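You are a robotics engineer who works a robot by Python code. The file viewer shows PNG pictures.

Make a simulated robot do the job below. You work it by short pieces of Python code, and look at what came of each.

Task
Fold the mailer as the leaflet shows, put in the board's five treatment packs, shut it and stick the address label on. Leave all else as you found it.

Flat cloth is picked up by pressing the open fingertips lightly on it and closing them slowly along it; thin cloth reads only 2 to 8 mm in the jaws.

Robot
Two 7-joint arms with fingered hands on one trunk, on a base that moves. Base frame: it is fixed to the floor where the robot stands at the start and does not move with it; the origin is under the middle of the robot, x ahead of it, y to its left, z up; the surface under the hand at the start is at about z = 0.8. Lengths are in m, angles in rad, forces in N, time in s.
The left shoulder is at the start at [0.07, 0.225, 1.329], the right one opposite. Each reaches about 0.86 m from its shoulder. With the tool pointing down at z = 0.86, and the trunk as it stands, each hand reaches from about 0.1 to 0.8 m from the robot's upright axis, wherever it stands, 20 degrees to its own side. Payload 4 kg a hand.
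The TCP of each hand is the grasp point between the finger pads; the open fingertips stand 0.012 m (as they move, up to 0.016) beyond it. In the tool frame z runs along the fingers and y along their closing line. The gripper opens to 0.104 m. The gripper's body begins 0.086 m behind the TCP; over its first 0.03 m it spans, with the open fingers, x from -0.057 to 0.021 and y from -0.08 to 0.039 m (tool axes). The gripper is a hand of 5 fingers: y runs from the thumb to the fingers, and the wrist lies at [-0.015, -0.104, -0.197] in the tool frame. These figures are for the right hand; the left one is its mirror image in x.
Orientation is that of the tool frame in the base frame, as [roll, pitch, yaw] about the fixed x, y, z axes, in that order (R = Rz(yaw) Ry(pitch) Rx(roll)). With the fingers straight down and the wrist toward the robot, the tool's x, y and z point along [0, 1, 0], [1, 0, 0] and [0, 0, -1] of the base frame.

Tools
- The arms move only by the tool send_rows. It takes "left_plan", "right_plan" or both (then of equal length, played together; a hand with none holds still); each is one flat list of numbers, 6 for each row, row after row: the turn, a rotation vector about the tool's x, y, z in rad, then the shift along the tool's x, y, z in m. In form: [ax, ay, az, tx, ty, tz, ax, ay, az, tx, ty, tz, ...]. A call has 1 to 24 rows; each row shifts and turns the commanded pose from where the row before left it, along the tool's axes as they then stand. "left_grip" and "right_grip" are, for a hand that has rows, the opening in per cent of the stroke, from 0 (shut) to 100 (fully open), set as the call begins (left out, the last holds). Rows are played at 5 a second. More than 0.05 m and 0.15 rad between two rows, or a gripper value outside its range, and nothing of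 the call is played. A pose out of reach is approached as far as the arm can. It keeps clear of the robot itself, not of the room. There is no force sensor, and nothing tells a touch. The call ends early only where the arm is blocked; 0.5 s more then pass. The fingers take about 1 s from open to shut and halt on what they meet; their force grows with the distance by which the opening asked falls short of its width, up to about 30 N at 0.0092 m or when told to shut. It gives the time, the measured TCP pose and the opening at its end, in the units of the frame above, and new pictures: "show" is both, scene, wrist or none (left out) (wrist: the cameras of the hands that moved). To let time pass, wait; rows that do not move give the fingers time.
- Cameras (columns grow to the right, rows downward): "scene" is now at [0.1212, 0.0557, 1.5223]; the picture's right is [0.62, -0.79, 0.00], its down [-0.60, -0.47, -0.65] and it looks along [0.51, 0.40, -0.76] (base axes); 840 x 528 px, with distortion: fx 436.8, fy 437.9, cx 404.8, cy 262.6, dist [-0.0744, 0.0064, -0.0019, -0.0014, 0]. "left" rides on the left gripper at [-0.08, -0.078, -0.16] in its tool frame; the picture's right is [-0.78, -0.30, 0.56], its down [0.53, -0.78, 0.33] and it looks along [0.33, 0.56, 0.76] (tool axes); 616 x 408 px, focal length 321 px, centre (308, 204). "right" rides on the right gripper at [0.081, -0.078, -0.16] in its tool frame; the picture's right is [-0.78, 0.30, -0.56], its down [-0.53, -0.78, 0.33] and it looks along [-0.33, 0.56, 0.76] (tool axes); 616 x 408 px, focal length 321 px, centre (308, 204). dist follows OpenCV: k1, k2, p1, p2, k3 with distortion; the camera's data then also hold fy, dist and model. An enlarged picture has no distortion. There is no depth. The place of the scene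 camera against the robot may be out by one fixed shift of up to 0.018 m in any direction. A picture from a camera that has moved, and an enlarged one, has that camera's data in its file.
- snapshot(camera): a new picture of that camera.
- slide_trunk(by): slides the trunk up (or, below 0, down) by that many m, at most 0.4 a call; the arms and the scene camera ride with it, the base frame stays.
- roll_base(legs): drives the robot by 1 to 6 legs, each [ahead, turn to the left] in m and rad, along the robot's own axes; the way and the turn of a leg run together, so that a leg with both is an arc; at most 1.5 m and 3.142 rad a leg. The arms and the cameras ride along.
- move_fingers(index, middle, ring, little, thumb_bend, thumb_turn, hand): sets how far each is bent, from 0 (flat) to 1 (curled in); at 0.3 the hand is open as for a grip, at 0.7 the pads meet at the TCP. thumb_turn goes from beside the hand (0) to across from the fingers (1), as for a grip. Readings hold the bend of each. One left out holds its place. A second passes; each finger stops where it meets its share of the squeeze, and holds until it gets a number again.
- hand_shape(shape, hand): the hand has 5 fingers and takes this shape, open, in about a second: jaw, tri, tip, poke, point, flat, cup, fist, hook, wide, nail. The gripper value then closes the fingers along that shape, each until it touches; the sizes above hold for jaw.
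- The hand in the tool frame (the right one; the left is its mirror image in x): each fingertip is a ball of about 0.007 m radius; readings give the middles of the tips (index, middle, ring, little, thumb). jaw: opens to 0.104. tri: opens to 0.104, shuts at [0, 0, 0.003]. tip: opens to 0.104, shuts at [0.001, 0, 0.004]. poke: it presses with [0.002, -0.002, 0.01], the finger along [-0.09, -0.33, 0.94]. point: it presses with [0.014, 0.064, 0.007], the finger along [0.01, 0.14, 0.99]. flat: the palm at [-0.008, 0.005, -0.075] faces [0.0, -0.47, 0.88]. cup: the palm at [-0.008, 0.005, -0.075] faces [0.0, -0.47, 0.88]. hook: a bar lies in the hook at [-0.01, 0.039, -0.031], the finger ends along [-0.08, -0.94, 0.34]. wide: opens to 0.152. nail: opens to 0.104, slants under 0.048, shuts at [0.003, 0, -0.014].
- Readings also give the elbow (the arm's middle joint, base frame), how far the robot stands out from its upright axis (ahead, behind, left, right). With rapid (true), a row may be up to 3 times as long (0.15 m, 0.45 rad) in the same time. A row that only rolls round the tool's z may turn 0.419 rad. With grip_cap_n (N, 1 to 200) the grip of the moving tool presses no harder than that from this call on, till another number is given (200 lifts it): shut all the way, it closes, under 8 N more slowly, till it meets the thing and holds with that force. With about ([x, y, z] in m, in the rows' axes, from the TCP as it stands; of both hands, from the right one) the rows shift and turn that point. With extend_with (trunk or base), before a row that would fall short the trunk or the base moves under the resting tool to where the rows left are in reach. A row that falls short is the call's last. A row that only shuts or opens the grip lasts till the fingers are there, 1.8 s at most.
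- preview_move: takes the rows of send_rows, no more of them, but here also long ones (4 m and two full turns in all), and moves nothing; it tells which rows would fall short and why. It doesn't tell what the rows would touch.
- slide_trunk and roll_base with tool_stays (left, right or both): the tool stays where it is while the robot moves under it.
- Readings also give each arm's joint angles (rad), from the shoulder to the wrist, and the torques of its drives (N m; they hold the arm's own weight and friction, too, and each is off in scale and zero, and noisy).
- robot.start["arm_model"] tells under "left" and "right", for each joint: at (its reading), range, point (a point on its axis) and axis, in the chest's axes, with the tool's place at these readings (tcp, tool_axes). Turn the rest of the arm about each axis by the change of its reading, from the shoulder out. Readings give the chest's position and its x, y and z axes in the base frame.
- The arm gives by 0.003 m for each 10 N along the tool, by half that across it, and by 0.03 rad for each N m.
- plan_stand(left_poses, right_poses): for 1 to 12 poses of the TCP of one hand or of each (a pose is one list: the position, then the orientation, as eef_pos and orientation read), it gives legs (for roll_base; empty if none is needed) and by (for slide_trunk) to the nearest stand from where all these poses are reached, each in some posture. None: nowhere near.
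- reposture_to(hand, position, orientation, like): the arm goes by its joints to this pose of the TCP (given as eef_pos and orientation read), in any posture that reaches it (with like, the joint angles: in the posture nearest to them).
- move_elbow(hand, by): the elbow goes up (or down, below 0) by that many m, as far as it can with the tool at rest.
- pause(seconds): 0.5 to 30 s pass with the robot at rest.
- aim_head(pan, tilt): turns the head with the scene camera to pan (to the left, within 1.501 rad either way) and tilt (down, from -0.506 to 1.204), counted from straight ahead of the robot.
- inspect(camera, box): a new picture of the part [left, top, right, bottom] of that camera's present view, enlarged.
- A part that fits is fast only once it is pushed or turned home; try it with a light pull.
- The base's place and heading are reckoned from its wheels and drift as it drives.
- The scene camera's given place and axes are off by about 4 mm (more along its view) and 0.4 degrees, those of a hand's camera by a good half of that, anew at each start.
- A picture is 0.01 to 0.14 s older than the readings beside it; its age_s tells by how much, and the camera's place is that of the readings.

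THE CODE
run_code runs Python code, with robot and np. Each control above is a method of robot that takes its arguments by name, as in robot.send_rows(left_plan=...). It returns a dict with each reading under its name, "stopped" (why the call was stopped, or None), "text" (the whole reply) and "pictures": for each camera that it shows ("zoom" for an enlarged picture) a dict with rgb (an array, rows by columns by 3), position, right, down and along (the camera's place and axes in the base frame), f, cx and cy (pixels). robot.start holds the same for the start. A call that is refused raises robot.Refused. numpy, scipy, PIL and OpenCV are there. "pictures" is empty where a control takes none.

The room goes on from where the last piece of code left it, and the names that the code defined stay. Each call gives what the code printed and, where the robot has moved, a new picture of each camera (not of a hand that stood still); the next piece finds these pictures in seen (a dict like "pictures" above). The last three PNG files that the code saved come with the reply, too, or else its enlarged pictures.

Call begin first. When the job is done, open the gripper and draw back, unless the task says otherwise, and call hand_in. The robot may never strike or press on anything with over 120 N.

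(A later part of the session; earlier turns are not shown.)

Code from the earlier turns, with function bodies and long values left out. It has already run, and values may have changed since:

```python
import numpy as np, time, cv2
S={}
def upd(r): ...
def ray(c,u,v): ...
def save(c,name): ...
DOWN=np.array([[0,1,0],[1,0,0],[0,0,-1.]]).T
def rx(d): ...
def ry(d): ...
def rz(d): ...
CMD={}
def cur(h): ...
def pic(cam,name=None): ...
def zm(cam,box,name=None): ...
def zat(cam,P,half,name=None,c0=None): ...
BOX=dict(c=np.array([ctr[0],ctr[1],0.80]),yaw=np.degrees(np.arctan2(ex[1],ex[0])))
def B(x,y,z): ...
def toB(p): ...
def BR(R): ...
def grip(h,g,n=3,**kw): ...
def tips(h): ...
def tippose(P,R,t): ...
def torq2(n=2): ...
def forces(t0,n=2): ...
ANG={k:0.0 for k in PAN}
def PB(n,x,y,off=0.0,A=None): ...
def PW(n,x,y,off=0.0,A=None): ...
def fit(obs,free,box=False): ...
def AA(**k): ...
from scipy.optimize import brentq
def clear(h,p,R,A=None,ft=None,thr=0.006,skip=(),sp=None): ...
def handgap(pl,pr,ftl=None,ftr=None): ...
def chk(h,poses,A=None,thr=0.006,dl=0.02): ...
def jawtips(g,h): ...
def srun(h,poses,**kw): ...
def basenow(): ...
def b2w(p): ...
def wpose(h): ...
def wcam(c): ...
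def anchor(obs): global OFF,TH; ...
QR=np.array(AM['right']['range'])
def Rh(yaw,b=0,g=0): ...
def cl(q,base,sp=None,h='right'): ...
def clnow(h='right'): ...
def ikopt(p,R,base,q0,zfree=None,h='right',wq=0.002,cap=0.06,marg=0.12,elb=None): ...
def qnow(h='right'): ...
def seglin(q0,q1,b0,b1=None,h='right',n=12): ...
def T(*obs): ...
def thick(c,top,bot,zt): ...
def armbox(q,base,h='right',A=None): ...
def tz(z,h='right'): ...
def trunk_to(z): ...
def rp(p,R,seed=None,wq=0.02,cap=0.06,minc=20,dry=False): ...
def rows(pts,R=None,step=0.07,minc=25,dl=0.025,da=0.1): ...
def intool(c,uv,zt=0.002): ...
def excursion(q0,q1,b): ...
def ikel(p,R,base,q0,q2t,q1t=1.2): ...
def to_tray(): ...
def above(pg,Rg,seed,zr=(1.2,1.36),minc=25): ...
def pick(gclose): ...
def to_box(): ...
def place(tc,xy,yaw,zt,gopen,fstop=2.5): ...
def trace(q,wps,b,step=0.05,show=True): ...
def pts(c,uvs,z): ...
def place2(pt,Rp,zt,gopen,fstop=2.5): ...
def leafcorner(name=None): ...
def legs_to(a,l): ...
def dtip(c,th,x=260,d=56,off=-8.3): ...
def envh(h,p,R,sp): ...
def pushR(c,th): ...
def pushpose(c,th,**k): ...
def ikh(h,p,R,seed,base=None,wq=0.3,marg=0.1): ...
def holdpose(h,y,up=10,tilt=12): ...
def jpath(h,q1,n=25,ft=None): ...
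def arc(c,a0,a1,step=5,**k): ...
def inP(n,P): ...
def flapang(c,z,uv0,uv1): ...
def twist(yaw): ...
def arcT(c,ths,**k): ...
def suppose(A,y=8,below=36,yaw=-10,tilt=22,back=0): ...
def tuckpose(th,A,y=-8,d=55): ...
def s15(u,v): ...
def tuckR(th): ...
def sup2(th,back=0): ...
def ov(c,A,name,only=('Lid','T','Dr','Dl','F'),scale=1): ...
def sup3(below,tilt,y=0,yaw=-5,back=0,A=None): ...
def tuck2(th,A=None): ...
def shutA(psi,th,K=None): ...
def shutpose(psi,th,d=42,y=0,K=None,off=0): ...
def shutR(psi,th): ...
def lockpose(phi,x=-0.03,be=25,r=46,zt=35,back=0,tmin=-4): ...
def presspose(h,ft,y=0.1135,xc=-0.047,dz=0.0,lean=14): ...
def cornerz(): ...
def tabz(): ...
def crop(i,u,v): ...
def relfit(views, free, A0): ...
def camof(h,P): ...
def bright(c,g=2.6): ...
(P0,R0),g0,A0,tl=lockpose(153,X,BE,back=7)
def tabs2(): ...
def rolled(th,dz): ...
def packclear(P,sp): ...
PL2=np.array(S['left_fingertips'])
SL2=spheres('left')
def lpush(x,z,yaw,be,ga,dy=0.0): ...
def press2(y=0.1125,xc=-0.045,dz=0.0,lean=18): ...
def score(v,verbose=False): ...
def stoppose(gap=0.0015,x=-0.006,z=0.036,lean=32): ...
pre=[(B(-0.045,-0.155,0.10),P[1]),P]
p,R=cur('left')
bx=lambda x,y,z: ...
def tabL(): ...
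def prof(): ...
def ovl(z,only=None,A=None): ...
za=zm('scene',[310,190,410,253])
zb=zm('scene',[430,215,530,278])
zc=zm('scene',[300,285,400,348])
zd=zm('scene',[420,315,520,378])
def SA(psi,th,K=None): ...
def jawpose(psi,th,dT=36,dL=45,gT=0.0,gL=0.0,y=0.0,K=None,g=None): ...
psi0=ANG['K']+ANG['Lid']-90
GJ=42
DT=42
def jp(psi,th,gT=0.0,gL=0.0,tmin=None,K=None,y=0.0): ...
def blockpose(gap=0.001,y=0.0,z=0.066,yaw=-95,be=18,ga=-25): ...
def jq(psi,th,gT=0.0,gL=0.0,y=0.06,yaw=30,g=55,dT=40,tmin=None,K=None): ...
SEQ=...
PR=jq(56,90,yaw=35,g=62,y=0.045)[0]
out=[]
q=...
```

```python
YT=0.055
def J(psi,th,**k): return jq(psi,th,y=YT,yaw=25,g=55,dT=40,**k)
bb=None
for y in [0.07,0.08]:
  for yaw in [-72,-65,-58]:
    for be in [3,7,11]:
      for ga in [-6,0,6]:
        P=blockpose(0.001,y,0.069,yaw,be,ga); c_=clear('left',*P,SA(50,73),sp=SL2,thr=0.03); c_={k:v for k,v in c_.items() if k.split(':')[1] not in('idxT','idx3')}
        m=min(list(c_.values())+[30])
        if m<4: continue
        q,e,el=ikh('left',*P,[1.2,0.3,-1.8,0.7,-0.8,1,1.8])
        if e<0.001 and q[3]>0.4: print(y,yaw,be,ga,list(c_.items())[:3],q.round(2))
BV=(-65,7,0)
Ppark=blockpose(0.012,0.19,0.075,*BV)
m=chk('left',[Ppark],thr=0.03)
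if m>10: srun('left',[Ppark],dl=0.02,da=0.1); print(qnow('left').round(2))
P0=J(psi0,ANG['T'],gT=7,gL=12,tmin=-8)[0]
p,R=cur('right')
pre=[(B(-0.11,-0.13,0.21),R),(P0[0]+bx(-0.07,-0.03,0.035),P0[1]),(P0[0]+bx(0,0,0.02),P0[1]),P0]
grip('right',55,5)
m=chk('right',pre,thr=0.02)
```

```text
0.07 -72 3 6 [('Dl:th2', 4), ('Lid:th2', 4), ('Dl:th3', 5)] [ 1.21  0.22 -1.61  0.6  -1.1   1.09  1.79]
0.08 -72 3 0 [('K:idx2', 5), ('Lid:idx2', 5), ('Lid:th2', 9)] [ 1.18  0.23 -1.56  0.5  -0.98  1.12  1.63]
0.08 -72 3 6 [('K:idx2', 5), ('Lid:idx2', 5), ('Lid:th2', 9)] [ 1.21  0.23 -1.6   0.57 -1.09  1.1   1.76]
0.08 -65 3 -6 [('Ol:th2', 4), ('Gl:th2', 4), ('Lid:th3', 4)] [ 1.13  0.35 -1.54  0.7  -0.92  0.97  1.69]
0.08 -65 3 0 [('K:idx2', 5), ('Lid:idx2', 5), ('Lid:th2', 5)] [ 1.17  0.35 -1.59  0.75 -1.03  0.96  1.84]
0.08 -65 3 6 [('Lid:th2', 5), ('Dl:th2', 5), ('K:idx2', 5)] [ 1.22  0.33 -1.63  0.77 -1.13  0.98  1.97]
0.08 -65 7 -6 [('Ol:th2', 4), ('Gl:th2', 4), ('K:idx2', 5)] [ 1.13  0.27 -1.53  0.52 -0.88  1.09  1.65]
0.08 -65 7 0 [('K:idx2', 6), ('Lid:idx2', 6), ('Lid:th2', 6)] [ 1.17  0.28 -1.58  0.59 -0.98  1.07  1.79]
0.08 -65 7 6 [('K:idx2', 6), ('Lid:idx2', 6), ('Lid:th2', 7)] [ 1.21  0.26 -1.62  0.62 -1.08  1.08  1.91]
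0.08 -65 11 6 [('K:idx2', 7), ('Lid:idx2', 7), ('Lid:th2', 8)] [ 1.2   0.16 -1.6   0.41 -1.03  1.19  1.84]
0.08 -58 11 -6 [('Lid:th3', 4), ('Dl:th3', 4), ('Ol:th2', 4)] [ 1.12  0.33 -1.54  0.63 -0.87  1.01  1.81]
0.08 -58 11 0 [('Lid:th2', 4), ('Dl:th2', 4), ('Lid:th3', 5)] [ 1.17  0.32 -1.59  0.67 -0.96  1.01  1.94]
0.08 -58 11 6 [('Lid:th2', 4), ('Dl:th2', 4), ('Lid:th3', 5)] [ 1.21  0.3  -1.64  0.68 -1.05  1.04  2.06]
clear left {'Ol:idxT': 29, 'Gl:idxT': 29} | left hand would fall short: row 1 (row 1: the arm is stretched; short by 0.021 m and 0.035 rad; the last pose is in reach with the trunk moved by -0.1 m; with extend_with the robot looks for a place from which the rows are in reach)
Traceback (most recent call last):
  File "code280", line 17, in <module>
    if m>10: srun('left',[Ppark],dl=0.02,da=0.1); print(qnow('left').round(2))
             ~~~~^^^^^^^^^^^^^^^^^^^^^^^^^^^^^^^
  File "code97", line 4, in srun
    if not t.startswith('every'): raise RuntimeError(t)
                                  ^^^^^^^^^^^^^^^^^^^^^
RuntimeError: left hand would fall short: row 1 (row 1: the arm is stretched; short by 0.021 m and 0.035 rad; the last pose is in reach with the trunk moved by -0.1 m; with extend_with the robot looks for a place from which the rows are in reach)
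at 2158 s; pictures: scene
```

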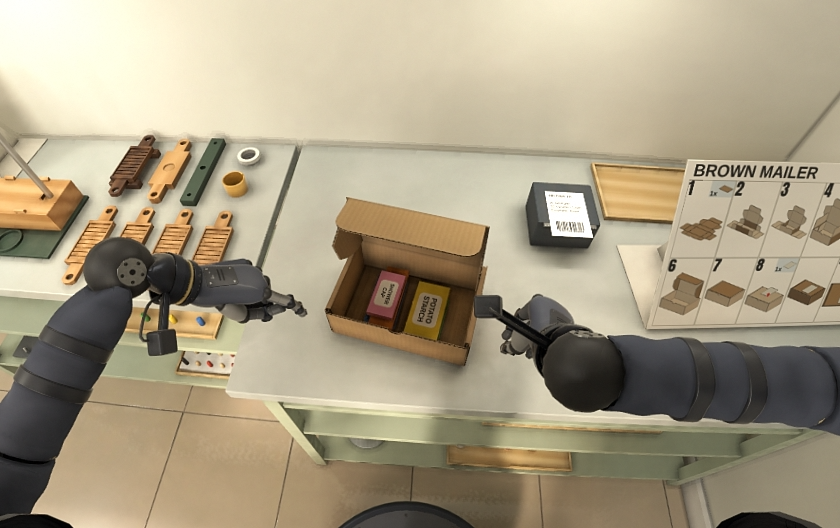

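```python
b=basenow().copy(); b[3]=1.22
q=qnow('right')
for psi,th,gL,tm in SEQ[::3]:
    P=J(psi,th,gL=gL,tmin=tm)[0]; q,e,el=ikh('right',*P,q,base=b); print(q.round(1),round(e,4),el.round(2),cl(q,b)['leaf'])
BV=(-68,5,3)
for P in [blockpose(0.001,0.08,0.069,*BV),blockpose(0.012,0.15,0.075,*BV)]:
    q,e,el=ikh('left',*P,[1.2,0.3,-1.8,0.7,-0.8,1,1.8],base=b); print(q.round(2),round(e,4),el.round(2))
upd(robot.slide_trunk(by=-0.08,tool_stays='both')); CMD.clear()
print(basenow(),wpose('left')[0],wpose('right')[0],b2w(S['left_elbow']),b2w(S['right_elbow']))
Ppark=blockpose(0.012,0.155,0.08,*BV)
chk('left',[(B(0.0,0.19,0.10),Ppark[1]),Ppark],thr=0.03)
```

```text
[ 1.3  0.4 -1.2  1.7  1.1 -1.2  1.2] 0.0 [0.5  0.06 1.14] 208
[ 1.1  0.4 -1.3  2.   0.6 -1.2  1.5] 0.0 [0.48 0.05 1.1 ] 202
[ 1.   0.4 -1.4  2.   0.3 -1.3  1.5] 0.0 [0.46 0.05 1.05] 202
[ 0.8  0.4 -1.4  2.  -0.2 -1.2  1.4] 0.0 [0.42 0.06 1.  ] 214
[ 1.34  0.39 -1.63  0.87 -1.04  1.1   1.99] 0.0 [0.47 0.73 1.15]
[ 1.35  0.34 -1.6   0.56 -0.98  1.26  1.76] 0.0 [0.47 0.71 1.15]
[0.1091 0.377  0.0486 1.2353] [0.5345 0.616  0.9052] [0.5073 0.2447 0.9279] [0.2215 0.8142 0.9868] [ 0.3678 -0.087   1.0976]
clear left {'Dl:idx2': 4, 'Dl:idx3': 4, 'Dl:idxT': 8, 'Dl:idx1': 9, 'Ol:idxT': 11, 'Gl:idxT': 11, 'Il:idxT': 13, 'Ol:idx3': 16, 'Gl:idx3': 16, 'Il:idx3': 18, 'KEl:idxT': 19, 'FEl:idxT': 22, 'Ol:idx2': 23, 'Gl:idx2': 23, 'KEl:idx3': 23, 'K:idxT': 25, 'Il:idx2': 26, 'K:idx3': 26, 'F:idxT': 27, 'FEl:idx3': 27, 'Lid:idx2': 27, 'Lid:idx3': 27, 'Lid:idx1': 28, 'Dl:thT': 30, 'KEl:idx2': 30} | every row is in reach
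at 2160 s; pictures: scene
```

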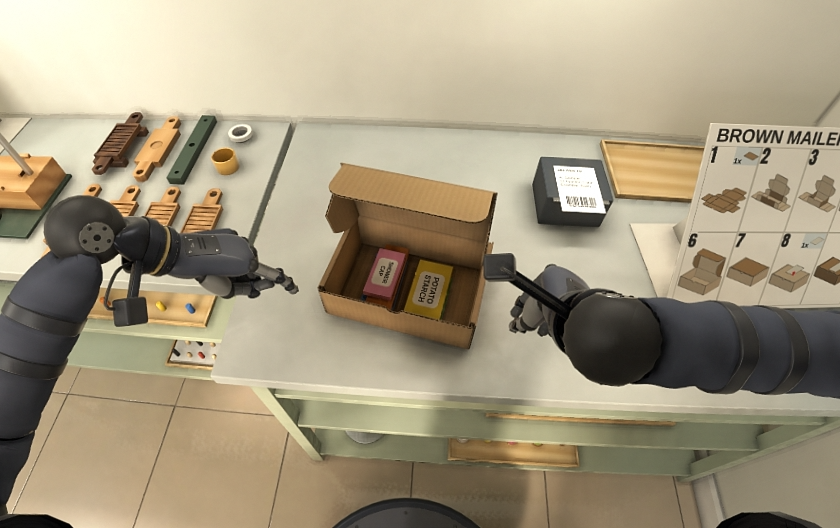

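```python
wl=[blockpose(-0.13,0.18,0.10,*BV),blockpose(-0.04,0.165,0.085,*BV),Ppark]
m=chk('left',wl,thr=0.03)
if m>10: srun('left',wl,dl=0.02,da=0.1); print(qnow('left').round(2),b2w(S['left_elbow']).round(2),basenow()[3])
P0=J(psi0,ANG['T'],gT=7,gL=12,tmin=-8)[0]
p,R=cur('right')
pre=[(B(-0.13,-0.15,0.23),R),(P0[0]+bx(-0.09,-0.05,0.04),P0[1]),(P0[0]+bx(0,0,0.025),P0[1]),P0]
srun('right',[(p+[-0.03,-0.02,0.01],R)],grips={'right':55},dl=0.008)
m=chk('right',pre,thr=0.02); print([handgap(wpose('left'),P,PL2,jawtips(55,'right')) for P in pre])
if m>=5: srun('right',pre,dl=0.02,da=0.1); print(clnow()[0],qnow().round(2))
```

```text
clear left {} | every row is in reach
left at [0.7556 0.5866 0.8804] err [-2.2972 -0.0876 -1.2634] mm rot [-0.1  0.3  0.2] w 0.0281
[ 1.11  0.22 -0.56  0.51 -1.94  1.52  1.75] [0.46 0.68 1.11] 1.2352999999999998
Traceback (most recent call last):
  File "code282", line 8, in <module>
    srun('right',[(p+[-0.03,-0.02,0.01],R)],grips={'right':55},dl=0.008)
    ~~~~^^^^^^^^^^^^^^^^^^^^^^^^^^^^^^^^^^^^^^^^^^^^^^^^^^^^^^^^^^^^^^^^
  File "code97", line 4, in srun
    if not t.startswith('every'): raise RuntimeError(t)
                                  ^^^^^^^^^^^^^^^^^^^^^
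RuntimeError: right hand would fall short: row 1 (row 1: joint 4 at its end (1 is at the shoulder); short by 0.035 m and 0.0 rad; the last pose is in reach with the trunk moved by 0.1 m; with extend_with the robot looks for a place from which the rows are in reach)
at 2163 s; pictures: scene, left
```

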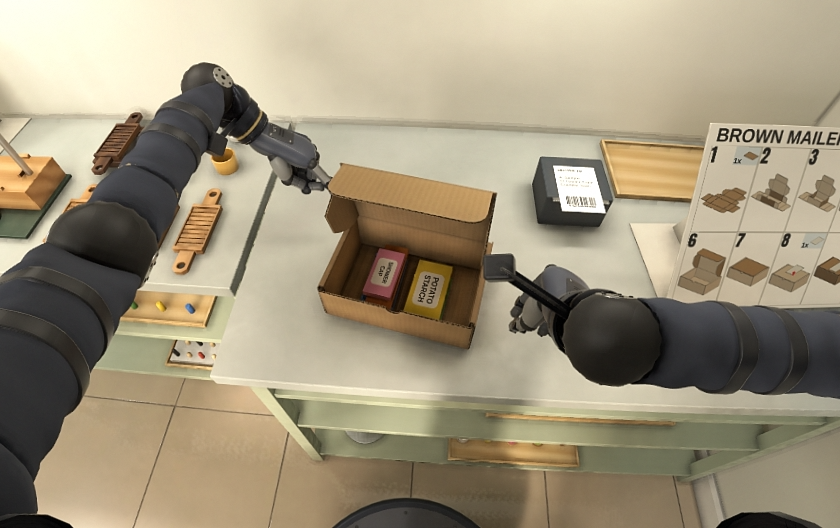

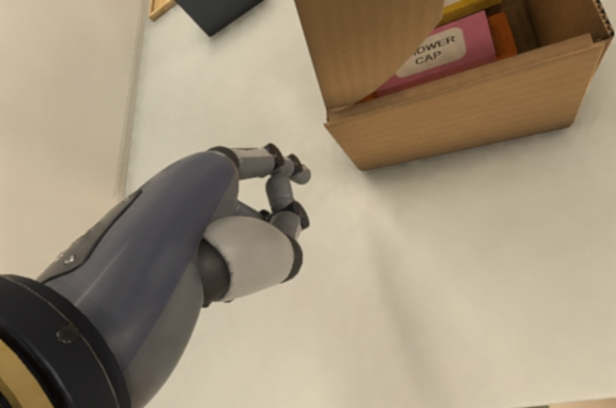

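```python
p,R=cur('right')
pre=[(B(-0.03,-0.19,0.15),R),(B(0.03,-0.19,0.285),P0[1]),(P0[0]+bx(0,0,0.05),P0[1]),P0]
m=chk('right',pre,thr=0.02); print([handgap(wpose('left'),P,PL2,jawtips(55,'right')) for P in pre])
q=qnow()
for P in pre:
    q,e,el=ikh('right',*P,q); print(q.round(1),round(e,4),el.round(2),cl(q,basenow()))
```

```text
clear right {'T:thT': 9, 'T:idxT': 12, 'Lid:idxT': 12, 'T:th3': 14, 'Lid:thT': 15, 'T:idx3': 17, 'Lid:idx3': 17} | every row is in reach
[(345, 'idx2', 'idxT'), (350, 'idx1', 'idxT'), (145, 'palm', 'idxT'), (111, 'palm', 'idxT')]
[ 1.   1.  -1.4  2.4  0.5 -1.5  2. ] 0.0022 [ 0.36 -0.11  1.14] {'leaf': 199, 'strut': 269, 'wall': 458, 'rwall': 317, 'shelf': 389, 'brk': 608, 'disp': 164}
[ 1.1  1.2 -1.   2.   1.5 -1.1  0.8] 0.0 [ 0.34 -0.14  1.19] {'leaf': 192, 'strut': 260, 'wall': 391, 'rwall': 290, 'shelf': 255, 'brk': 546, 'disp': 200}
[ 1.4  0.4 -1.3  1.7  1.2 -1.2  1.3] 0.0 [0.5  0.05 1.19] {'leaf': 226, 'strut': 260, 'wall': 326, 'rwall': 475, 'shelf': 194, 'brk': 565, 'disp': 317}
[ 1.3  0.4 -1.3  1.7  1.1 -1.1  1.3] 0.0 [0.49 0.04 1.17] {'leaf': 220, 'strut': 248, 'wall': 326, 'rwall': 471, 'shelf': 224, 'brk': 572, 'disp': 289}
at 2163 s; pictures: scene
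```

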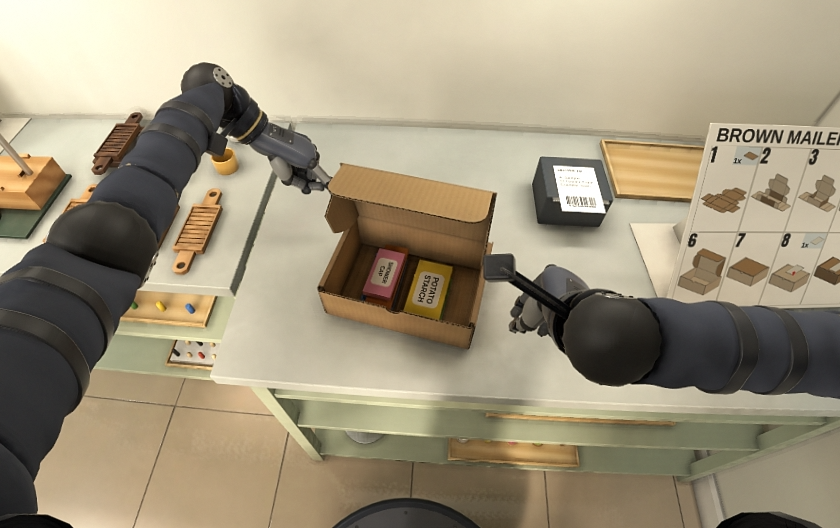

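```python
srun('right',pre[:1],dl=0.015,da=0.1,grips={'right':55})
srun('right',pre[1:3],dl=0.02,da=0.1)
print(clear('right',*P0,thr=0.02))
srun('right',pre[3:],dl=0.01)
print(clnow()[0],qnow().round(2),[inP('T',t) for t in tips('right')[[0,4]]])
cr=pic('right'); save(ovl(cr),'a.png')
```

```text
right at [0.5502 0.2165 0.9509] err [-0.5212  1.6244  0.9   ] mm rot [-0.1  0.1 -0. ] w 0.0577
right at [0.6744 0.4552 1.0957] err [0.2896 3.1578 1.4232] mm rot [-0.   0.1  0.2] w 0.0577
{'T:thT': 8, 'T:th3': 14}
right at [0.673  0.4538 1.0453] err [-1.088   1.7499  1.0232] mm rot [-0.   0.1  0.2] w 0.0577
{'leaf': 216, 'strut': 244, 'wall': 315, 'rwall': 474, 'shelf': 224, 'brk': 577, 'disp': 290} [ 1.31  0.44 -1.26  1.67  1.1  -1.12  1.25] [array([283.2,  91.3, -22.3]), array([345.1,  56.6, -15.8])]
at 2171 s; pictures: scene, right, a.png
```

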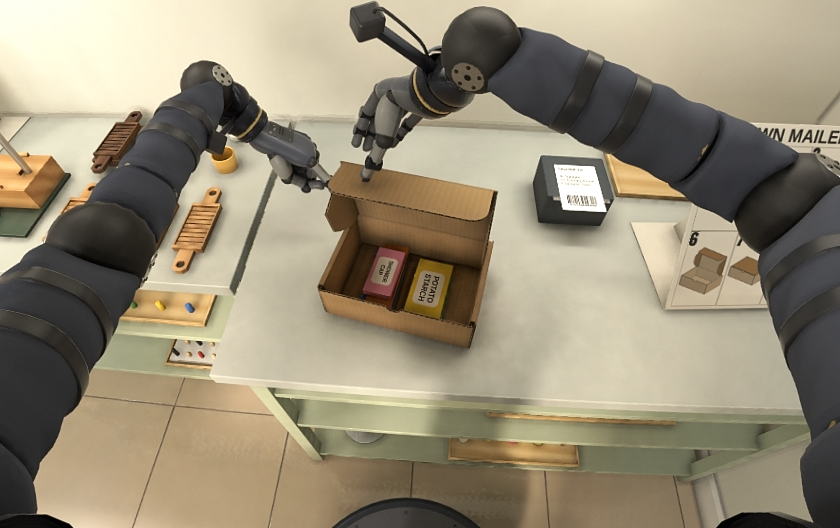

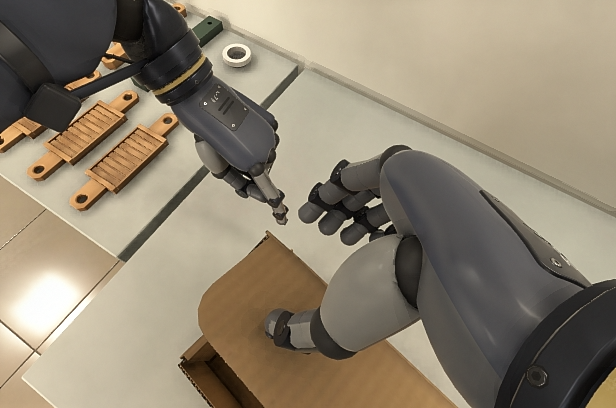

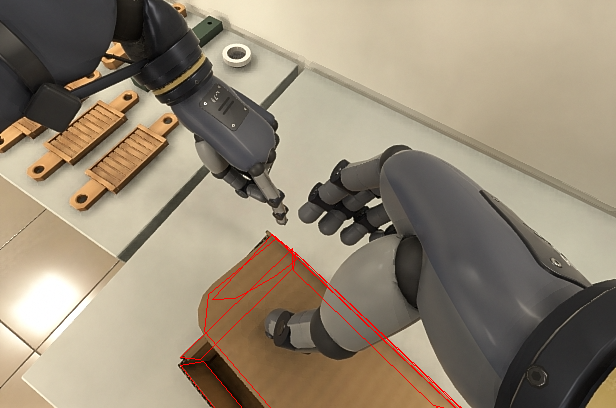

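```python
def tmin_(psi): return float(np.interp(psi,[15,20,30,40,50,56],[-8,-4,2,8,14,16]))
seq=[J(psi0,ANG['T'],gL=5,tmin=-8)[0]]+[J(ps,th,gL=5,tmin=tmin_(ps))[0] for ps,th in [(17,68),(20,72),(24,74),(28,74),(33,74)]]
t0=torq2(2)
srun('right',seq,dl=0.003,da=0.03)
print(forces(t0)['right'])
A=SA(33,74); c=pic('scene')
za=zat('scene',B(0.0,0.108,0.11),60,None,c); zb=zat('scene',B(0.0,-0.108,0.11),60,None,c)
save(np.hstack([ovl(za,['Lid','T','F'],A),ovl(zb,['Lid','T','F'],A)]),'a.png')
zat('left',B(0.02,0.11,0.09),60,'b.png')
```

```text
right at [0.6265 0.465  1.0068] err [-0.7607  2.0234  1.6386] mm rot [ 0.2  0.2 -0.1] w 0.0564
[-1.4 -0.5  2.9]
at 2178 s; pictures: scene, right, a.png, b.png
```

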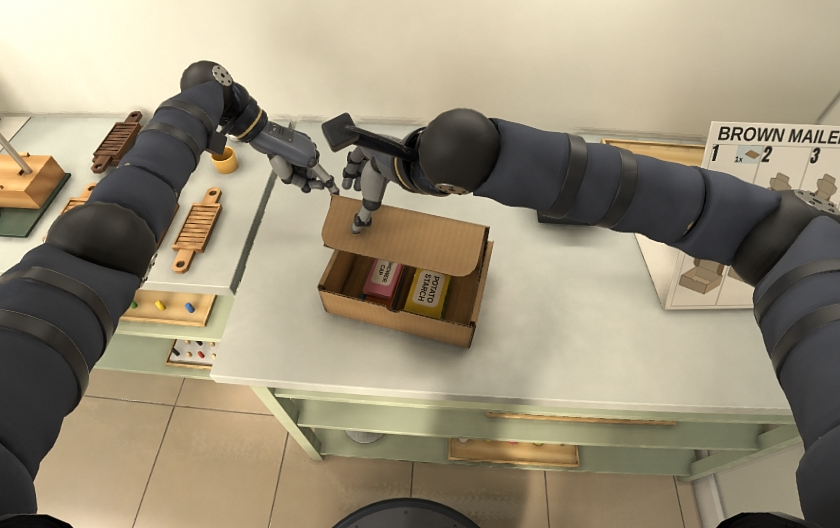

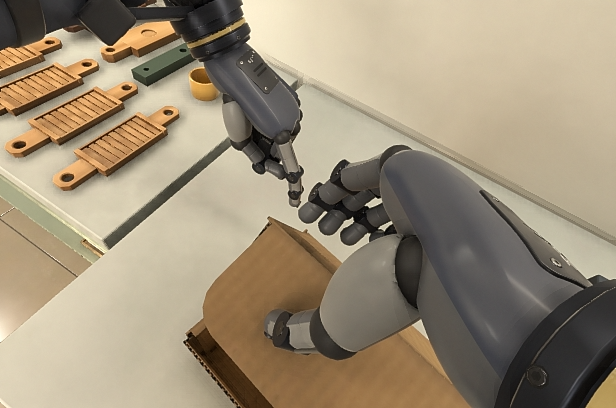

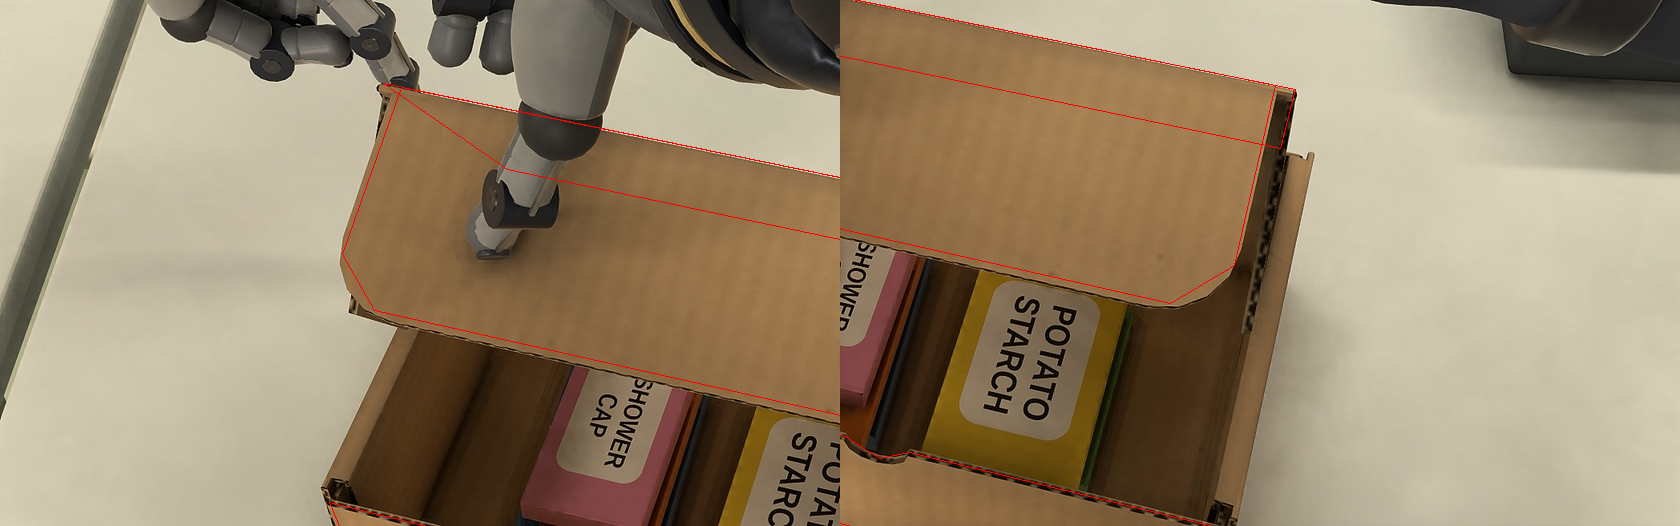

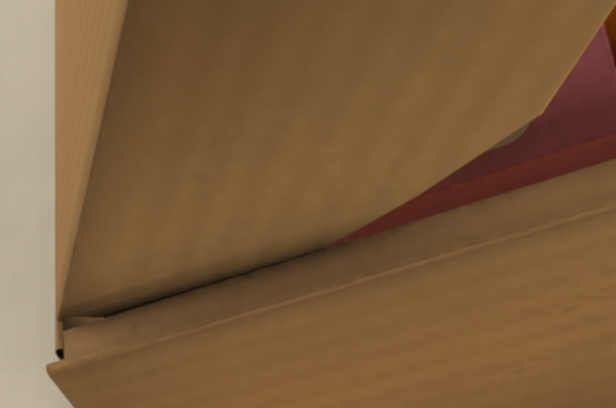

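```python
seq=[J(ps,th,gL=5,tmin=tmin_(ps))[0] for ps,th in [(38,75),(44,76),(50,77)]]
srun('right',seq,dl=0.003,da=0.03)
print(forces(t0)['right'])
A=SA(50,77); c=pic('scene')
za=zat('scene',B(-0.03,0.108,0.10),60,None,c); zb=zat('scene',B(-0.0,-0.108,0.10),60,None,c)
save(np.hstack([ovl(za,['Lid','T','F'],A),ovl(zb,['Lid','T','F','Or'],A)]),'a.png')
save(ovl(zat('left',B(0.02,0.11,0.09),75),['Lid','K','Ol'],A),'b.png')
```

```text
right at [0.5958 0.4722 0.969 ] err [-1.3606  2.1815  1.1668] mm rot [-0.2  0.1  0.3] w 0.0599
[-0.1  2.2  0.7]
at 2183 s; pictures: scene, right, a.png, b.png
```

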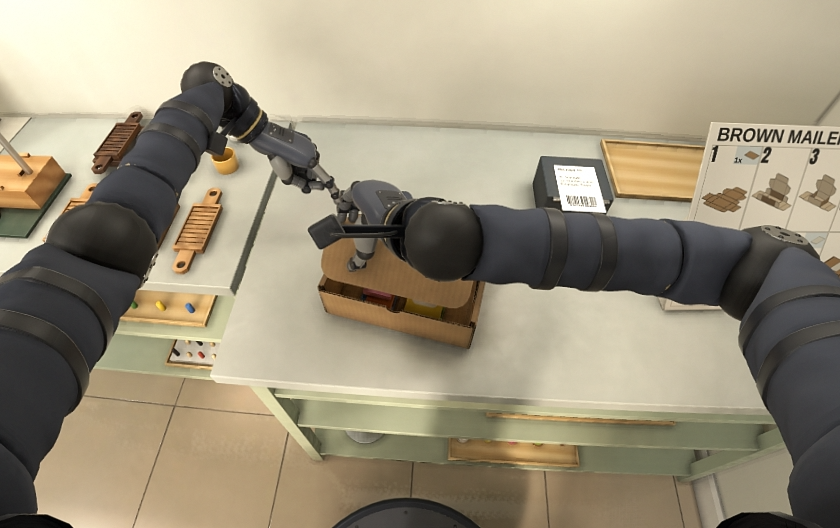

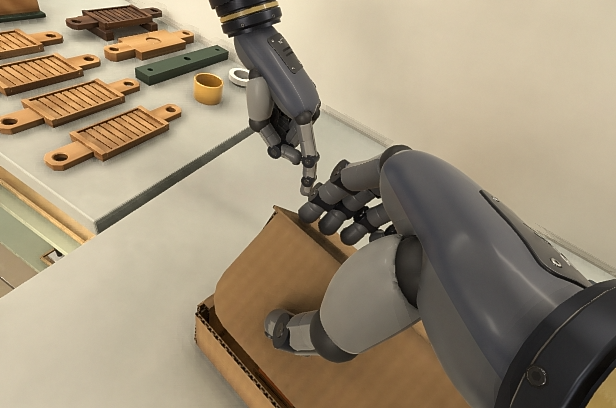

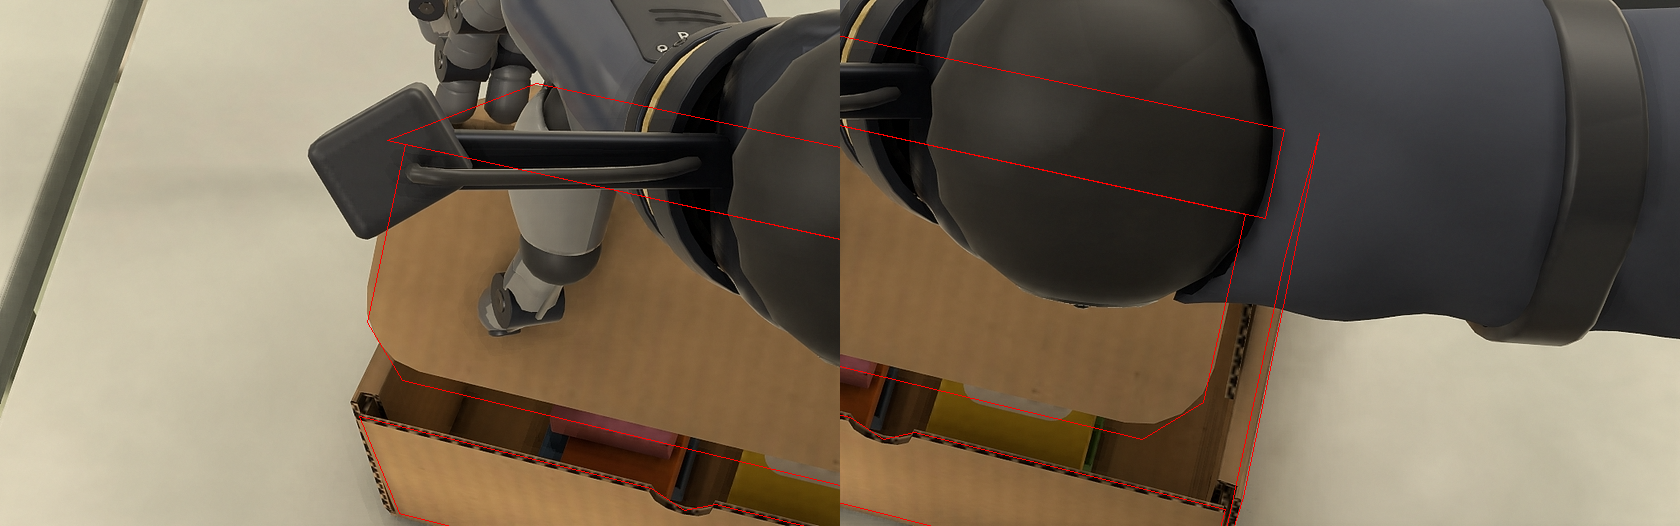

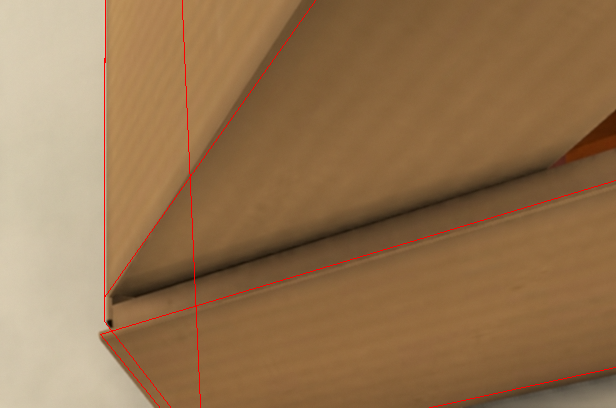

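```python
A=SA(48,78)
wl=[blockpose(0.014,0.12,0.075,*BV),blockpose(0.010,0.08,0.069,*BV),blockpose(0.003,0.08,0.069,*BV)]
m=chk('left',wl,A=A,thr=0.008); print(handgap(wl[-1],wpose('right'),PL2,None))
if m>=1: srun('left',wl,dl=0.008)
print((toB(tips('left')[0])*1000).round(1),qnow('left').round(2))
z=zat('left',B(0.078,0.08,0.07),50); save(ovl(z,['Lid','K','Ol'],A),'a.png')
cr=pic('right'); z2=zat('right',B(-0.075,0.07,0.14),110,None,cr); save(ovl(z2,['Lid','T','F'],A),'b.png')
```

```text
clear left {'K:idxT': 4, 'K:idx3': 4, 'Lid:idx3': 4, 'K:idx2': 7, 'Lid:idx2': 7, 'Lid:idxT': 7, 'Dl:th2': 8, 'Lid:th2': 8} | every row is in reach
(75, 'palm', 'mid2')
left at [0.7295 0.5156 0.8685] err [-2.5114 -0.0758 -2.1634] mm rot [-0.1  0.2  0.3] w 0.0281
[86.5 80.1 66.3] [ 0.96  0.19 -0.56  0.83 -2.01  1.5   1.98]
at 2185 s; pictures: scene, left, a.png, b.png
```

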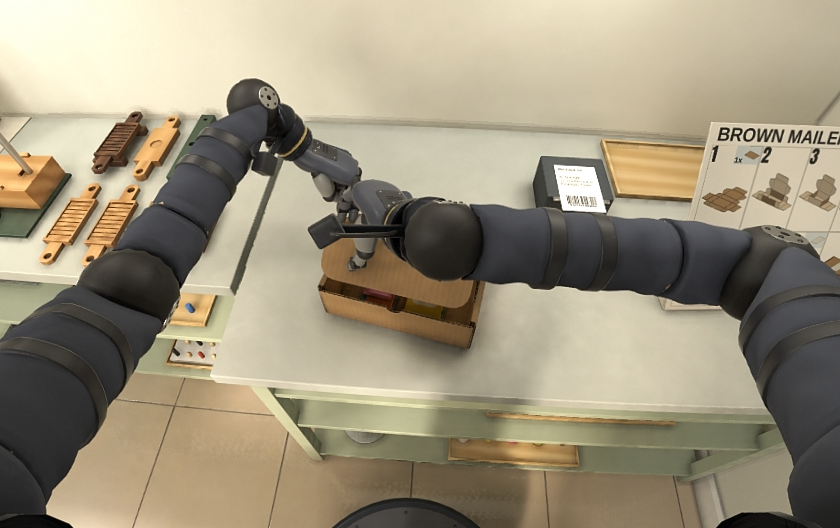

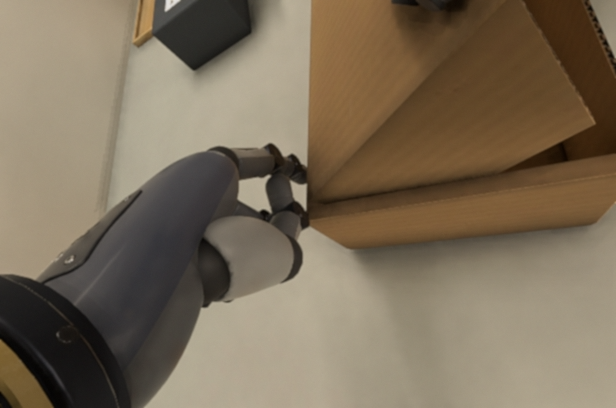

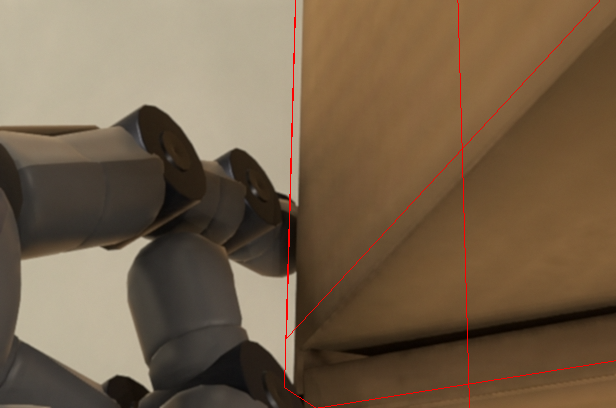

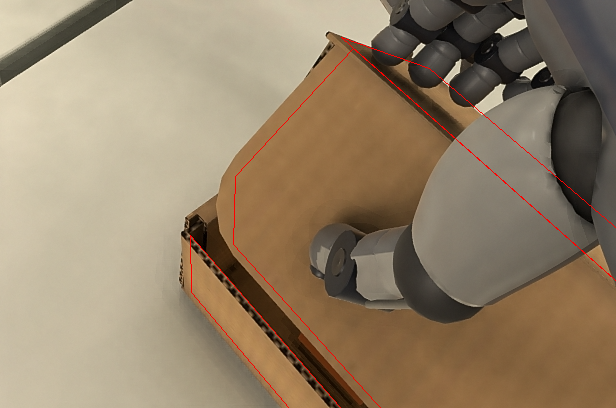

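```python
ANG['K']=90.5
seq=[J(53,81,gL=3)[0],J(55,88,gL=1)[0],J(56,96)[0],J(57,104)[0]]
srun('right',seq,dl=0.003,da=0.03)
A=SA(57,103); c=pic('scene')
za=zat('scene',B(-0.075,0.09,0.08),45,None,c); zb=zat('scene',B(-0.075,-0.09,0.08),45,None,c)
save(np.hstack([ovl(za,['Lid','T','F'],A),ovl(zb,['Lid','T','F'],A)]),'a.png')
cr=pic('right'); z2=zat('right',B(-0.075,0.08,0.11),90,None,cr); save(ovl(z2,['Lid','T','F'],A),'b.png')
print([inP('T',t,A).round(0) if 0 else (toB(t)*1000).round(1) for t in tips('right')[[0,1,4]]],(toB(tips('left')[0])*1000).round(1))
```

```text
right at [0.5987 0.4717 0.9398] err [-1.2848  2.3517  2.7134] mm rot [0.  0.1 0. ] w 0.057
[array([-14.7,  93.2, 148.1]), array([ -6.4,  78.8, 143.3]), array([-74.2,  56. , 127.2])] [88.4 80.  66.8]
at 2188 s; pictures: scene, right, a.png, b.png
```

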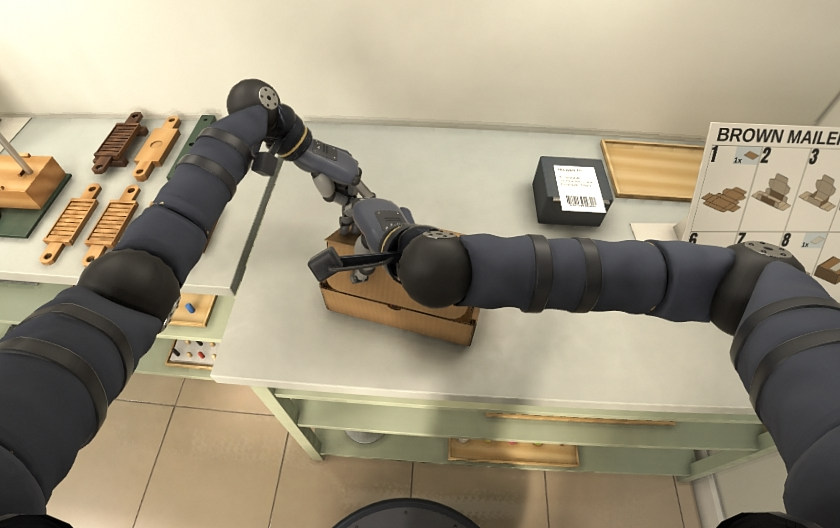

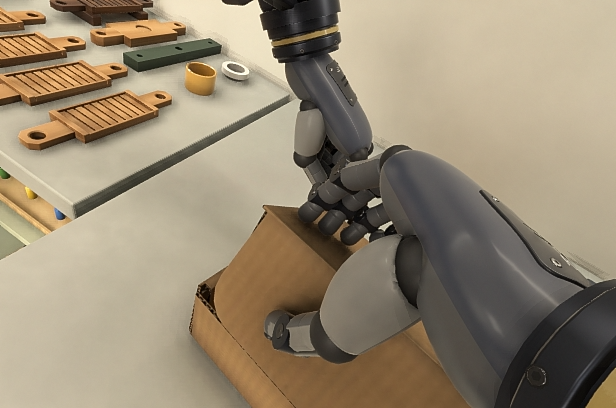

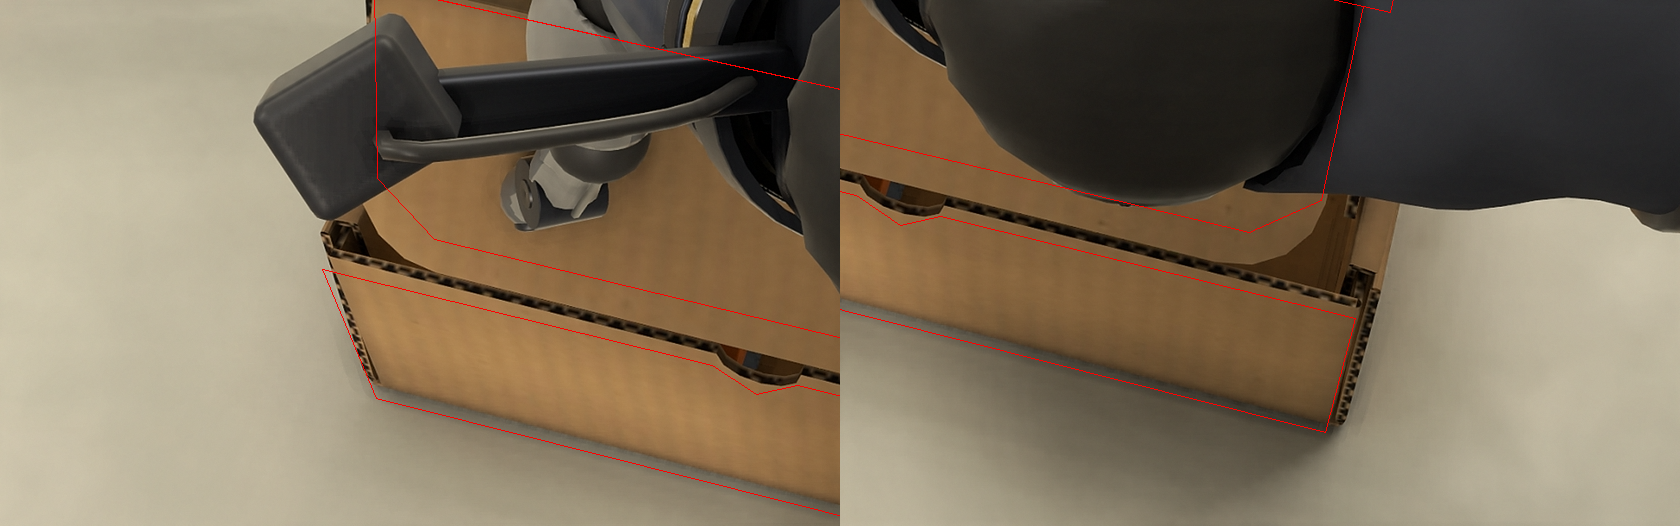

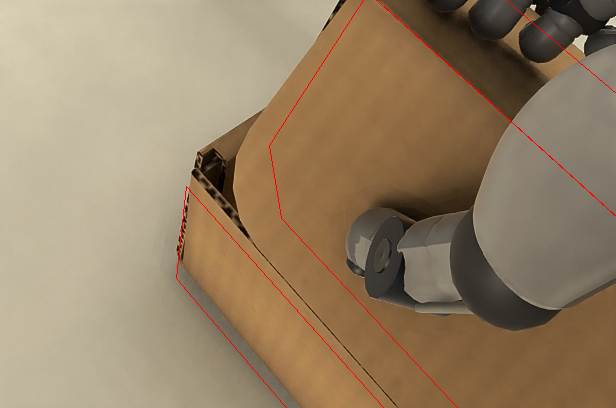

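```python
ANG.update(Lid=55,T=95,Dl=88)
fit([(cr,'Lid',(303,107),(263,207)),(z2,'T',(375,77),(252,243)),(za,'T',(375,77),(425,263)),(zb,'T',(375,-77),(405,264)),
     (za,'Ol',(-77.5,197),(325,232)),(za,'Ol',(-77.5,118.5),(375,380)),(za,'F',(-154,115),(329,252)),(z2,'F',(-154,115),(194,171)),
     (zb,'Or',(-77.5,-197),(534,290)),(zb,'Or',(-77.5,-118.5),(500,423)),(zb,'F',(-154,-115),(518,301))],['F','Lid','T'],box=True)
print('tip',(PB('T',375,0,-1)*1000).round(1),'F top',(PB('F',-154,50,1)*1000).round(1),[inP('T',t) for t in tips('right')[[4]]],[inP('Lid',t) for t in tips('right')[[0,1]]])
```

```text
{'F': np.float64(85.7), 'Lid': np.float64(56.3), 'T': np.float64(82.9)} {'c': array([0.6279, 0.3923, 0.8   ]), 'yaw': np.float64(-13.151396127331482)} res [ 5.5  5.5  3.9 10.6  2.   2.2  0.5  2.2  2.1  0.2  0.2]
tip [-96.6   0.  105.7] F top [-81.3  50.   78.4] [array([347.1,  55.7,  -0.3])] [array([271.4,  92.9,  -5.6]), array([261.8,  78.5,  -6.1])]
at 2188 s; pictures: none, as the robot has not moved
```

```python
cL=pic('left'); zl=zm('left',[440,0,616,117]); save(ovl(zl,['Lid','T','F','Dl']),'a.png'); save(ovl(cL,['Lid','T','F','Dl','K']),'b.png')
for c_,uv in [(cr,(263,207)),(z2,(252,243)),(za,(425,263)),(zb,(405,264))]:
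    p_,d_=ray(c_,*uv); p_=toB(p_); d_=rz(-BOX['yaw'])@d_
    print([( (p_+d_*(z-p_[2])/d_[2])*1000).round(1) for z in ([0.16,0.165,0.17] if uv==(263,207) else [0.085,0.095,0.105])])
```

```text
[array([-56. , 107.6, 160. ]), array([-60.5, 105. , 165. ]), array([-65. , 102.3, 170. ])]
[array([-86.6,  87.3,  85. ]), array([-90.8,  85. ,  95. ]), array([-94.9,  82.7, 105. ])]
[array([-82. ,  87.8,  85. ]), array([-87.5,  84.2,  95. ]), array([-93.1,  80.6, 105. ])]
[array([-83.6, -86.9,  85. ]), array([-89.2, -87.2,  95. ]), array([-94.7, -87.6, 105. ])]
at 2188 s; pictures: a.png, b.png
```

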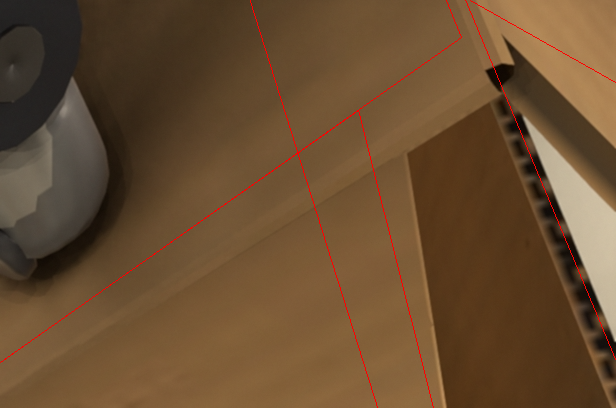

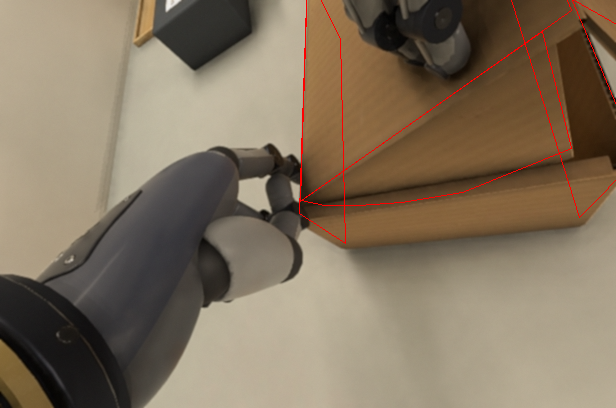

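```python
ANG.update(Lid=58,T=92)
P=J(57,108)[0]; print(((P[0]-cur('right')[0])@rz(BOX['yaw'])*1000).round(1), (toB(P[0]+P[1]@jawtips(55,'right')[4])*1000).round(1))
srun('right',[P],dl=0.002,da=0.03)
A=SA(58.5,102); c=pic('scene')
za=zat('scene',B(-0.075,0.09,0.08),45,None,c); zb=zat('scene',B(-0.075,-0.09,0.08),45,None,c)
save(np.hstack([ovl(za,['Lid','T','F'],A),ovl(zb,['Lid','T','F'],A)]),'a.png')
cr=pic('right'); z2=zat('right',B(-0.075,0.08,0.11),90,None,cr); save(ovl(z2,['Lid','T','F'],A),'b.png')
save(ovl(pic('left'),['Lid','T','F','Dl','K'],A),'c.png')
print([(toB(t)*1000).round(1) for t in tips('right')[[0,1,4]]],(toB(tips('left')[0])*1000).round(1))
```

```text
[ 7.1  0.3 -1.5] [-68.6  55.  123.1]
right at [0.6032 0.4705 0.9378] err [-3.7065  2.3827  2.2503] mm rot [ 0.  0. -0.] w 0.057
[array([-14.5,  92.3, 145.5]), array([ -5.8,  78.6, 140.2]), array([-73.7,  55.8, 124.4])] [84.6 79.1 67.1]
at 2190 s; pictures: scene, right, a.png, b.png, c.png
```

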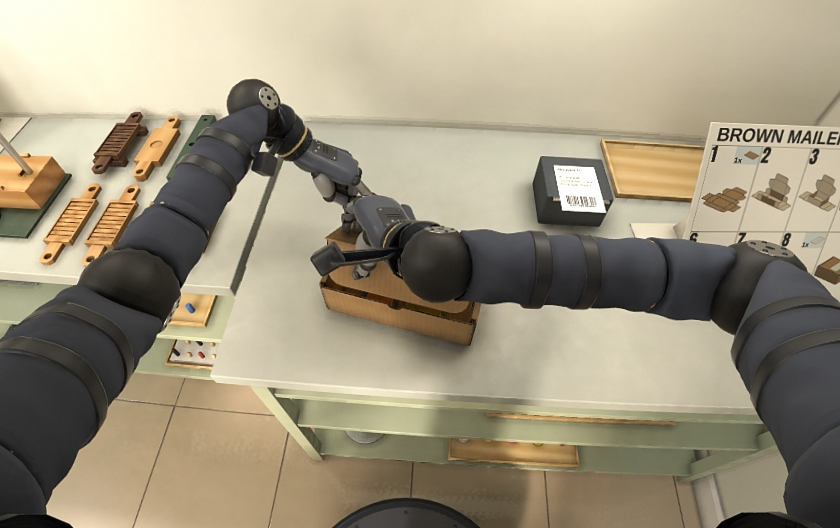

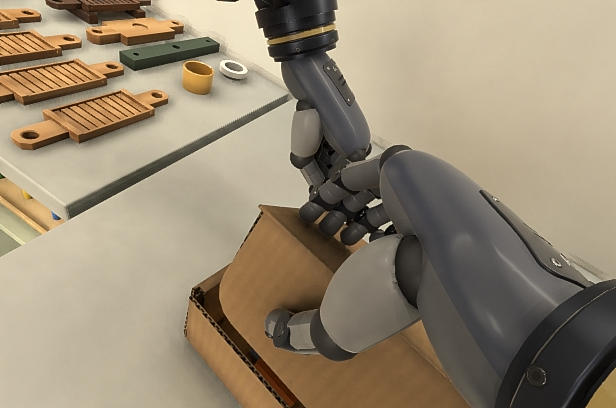

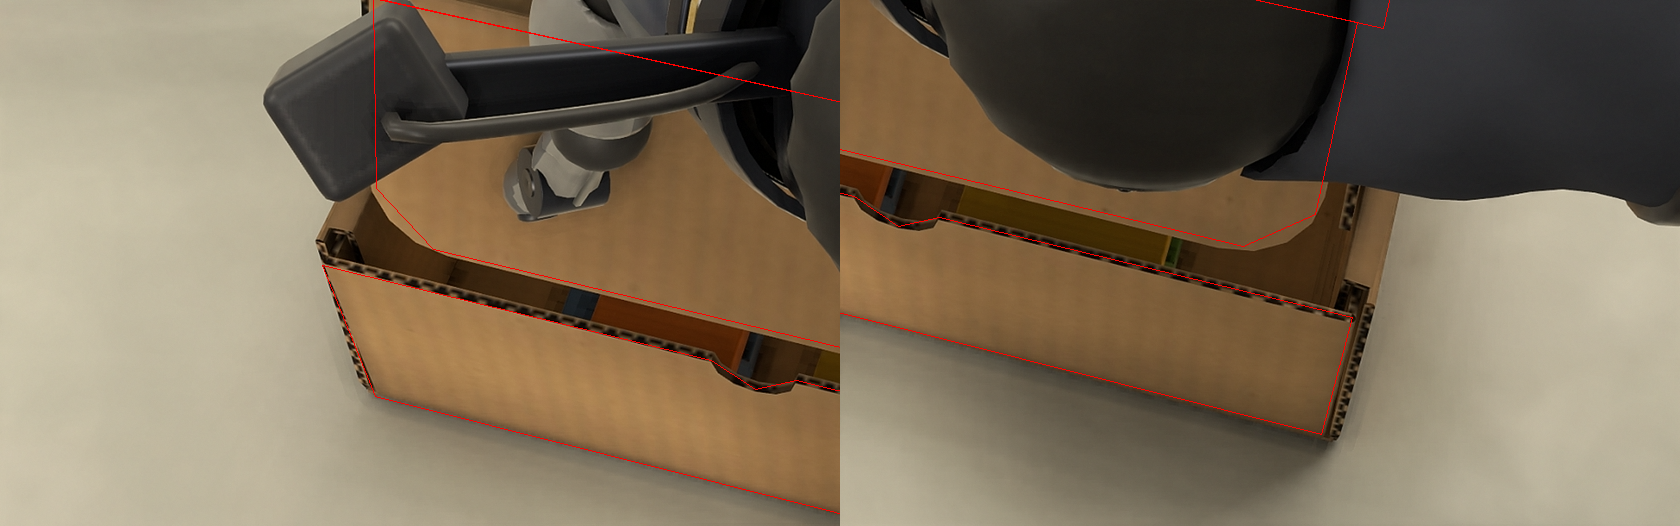

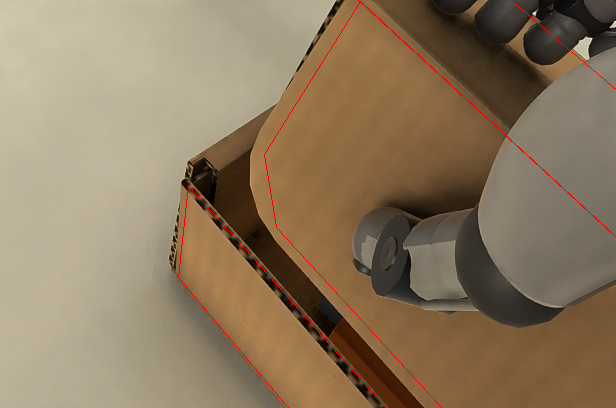

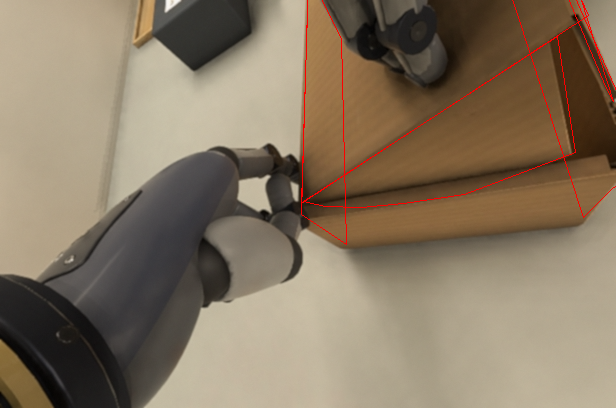

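```python
seq=[J(62,108)[0],J(66,107.5)[0],J(69.5,105)[0]]
srun('right',seq,dl=0.003,da=0.03)
A=SA(70.5,99); c=pic('scene')
za=zat('scene',B(-0.075,0.09,0.08),45,None,c); zb=zat('scene',B(-0.075,-0.09,0.08),45,None,c)
save(np.hstack([ovl(za,['Lid','T','F'],A),ovl(zb,['Lid','T','F'],A)]),'a.png')
save(ovl(pic('left'),['Lid','T','F','Dl','K'],A),'c.png')
print([(toB(t)*1000).round(1) for t in tips('right')[[0,1,4]]],(toB(tips('left')[0])*1000).round(1))
```

```text
right at [0.5946 0.4725 0.9134] err [-0.7635  1.7241  3.0565] mm rot [-0.1  0.1  0.1] w 0.0562
[array([-24.4,  92.1, 127.7]), array([-15.4,  78.2, 124.3]), array([-77.5,  55.8,  94.2])] [85.5 79.7 68.1]
at 2192 s; pictures: scene, right, a.png, c.png
```

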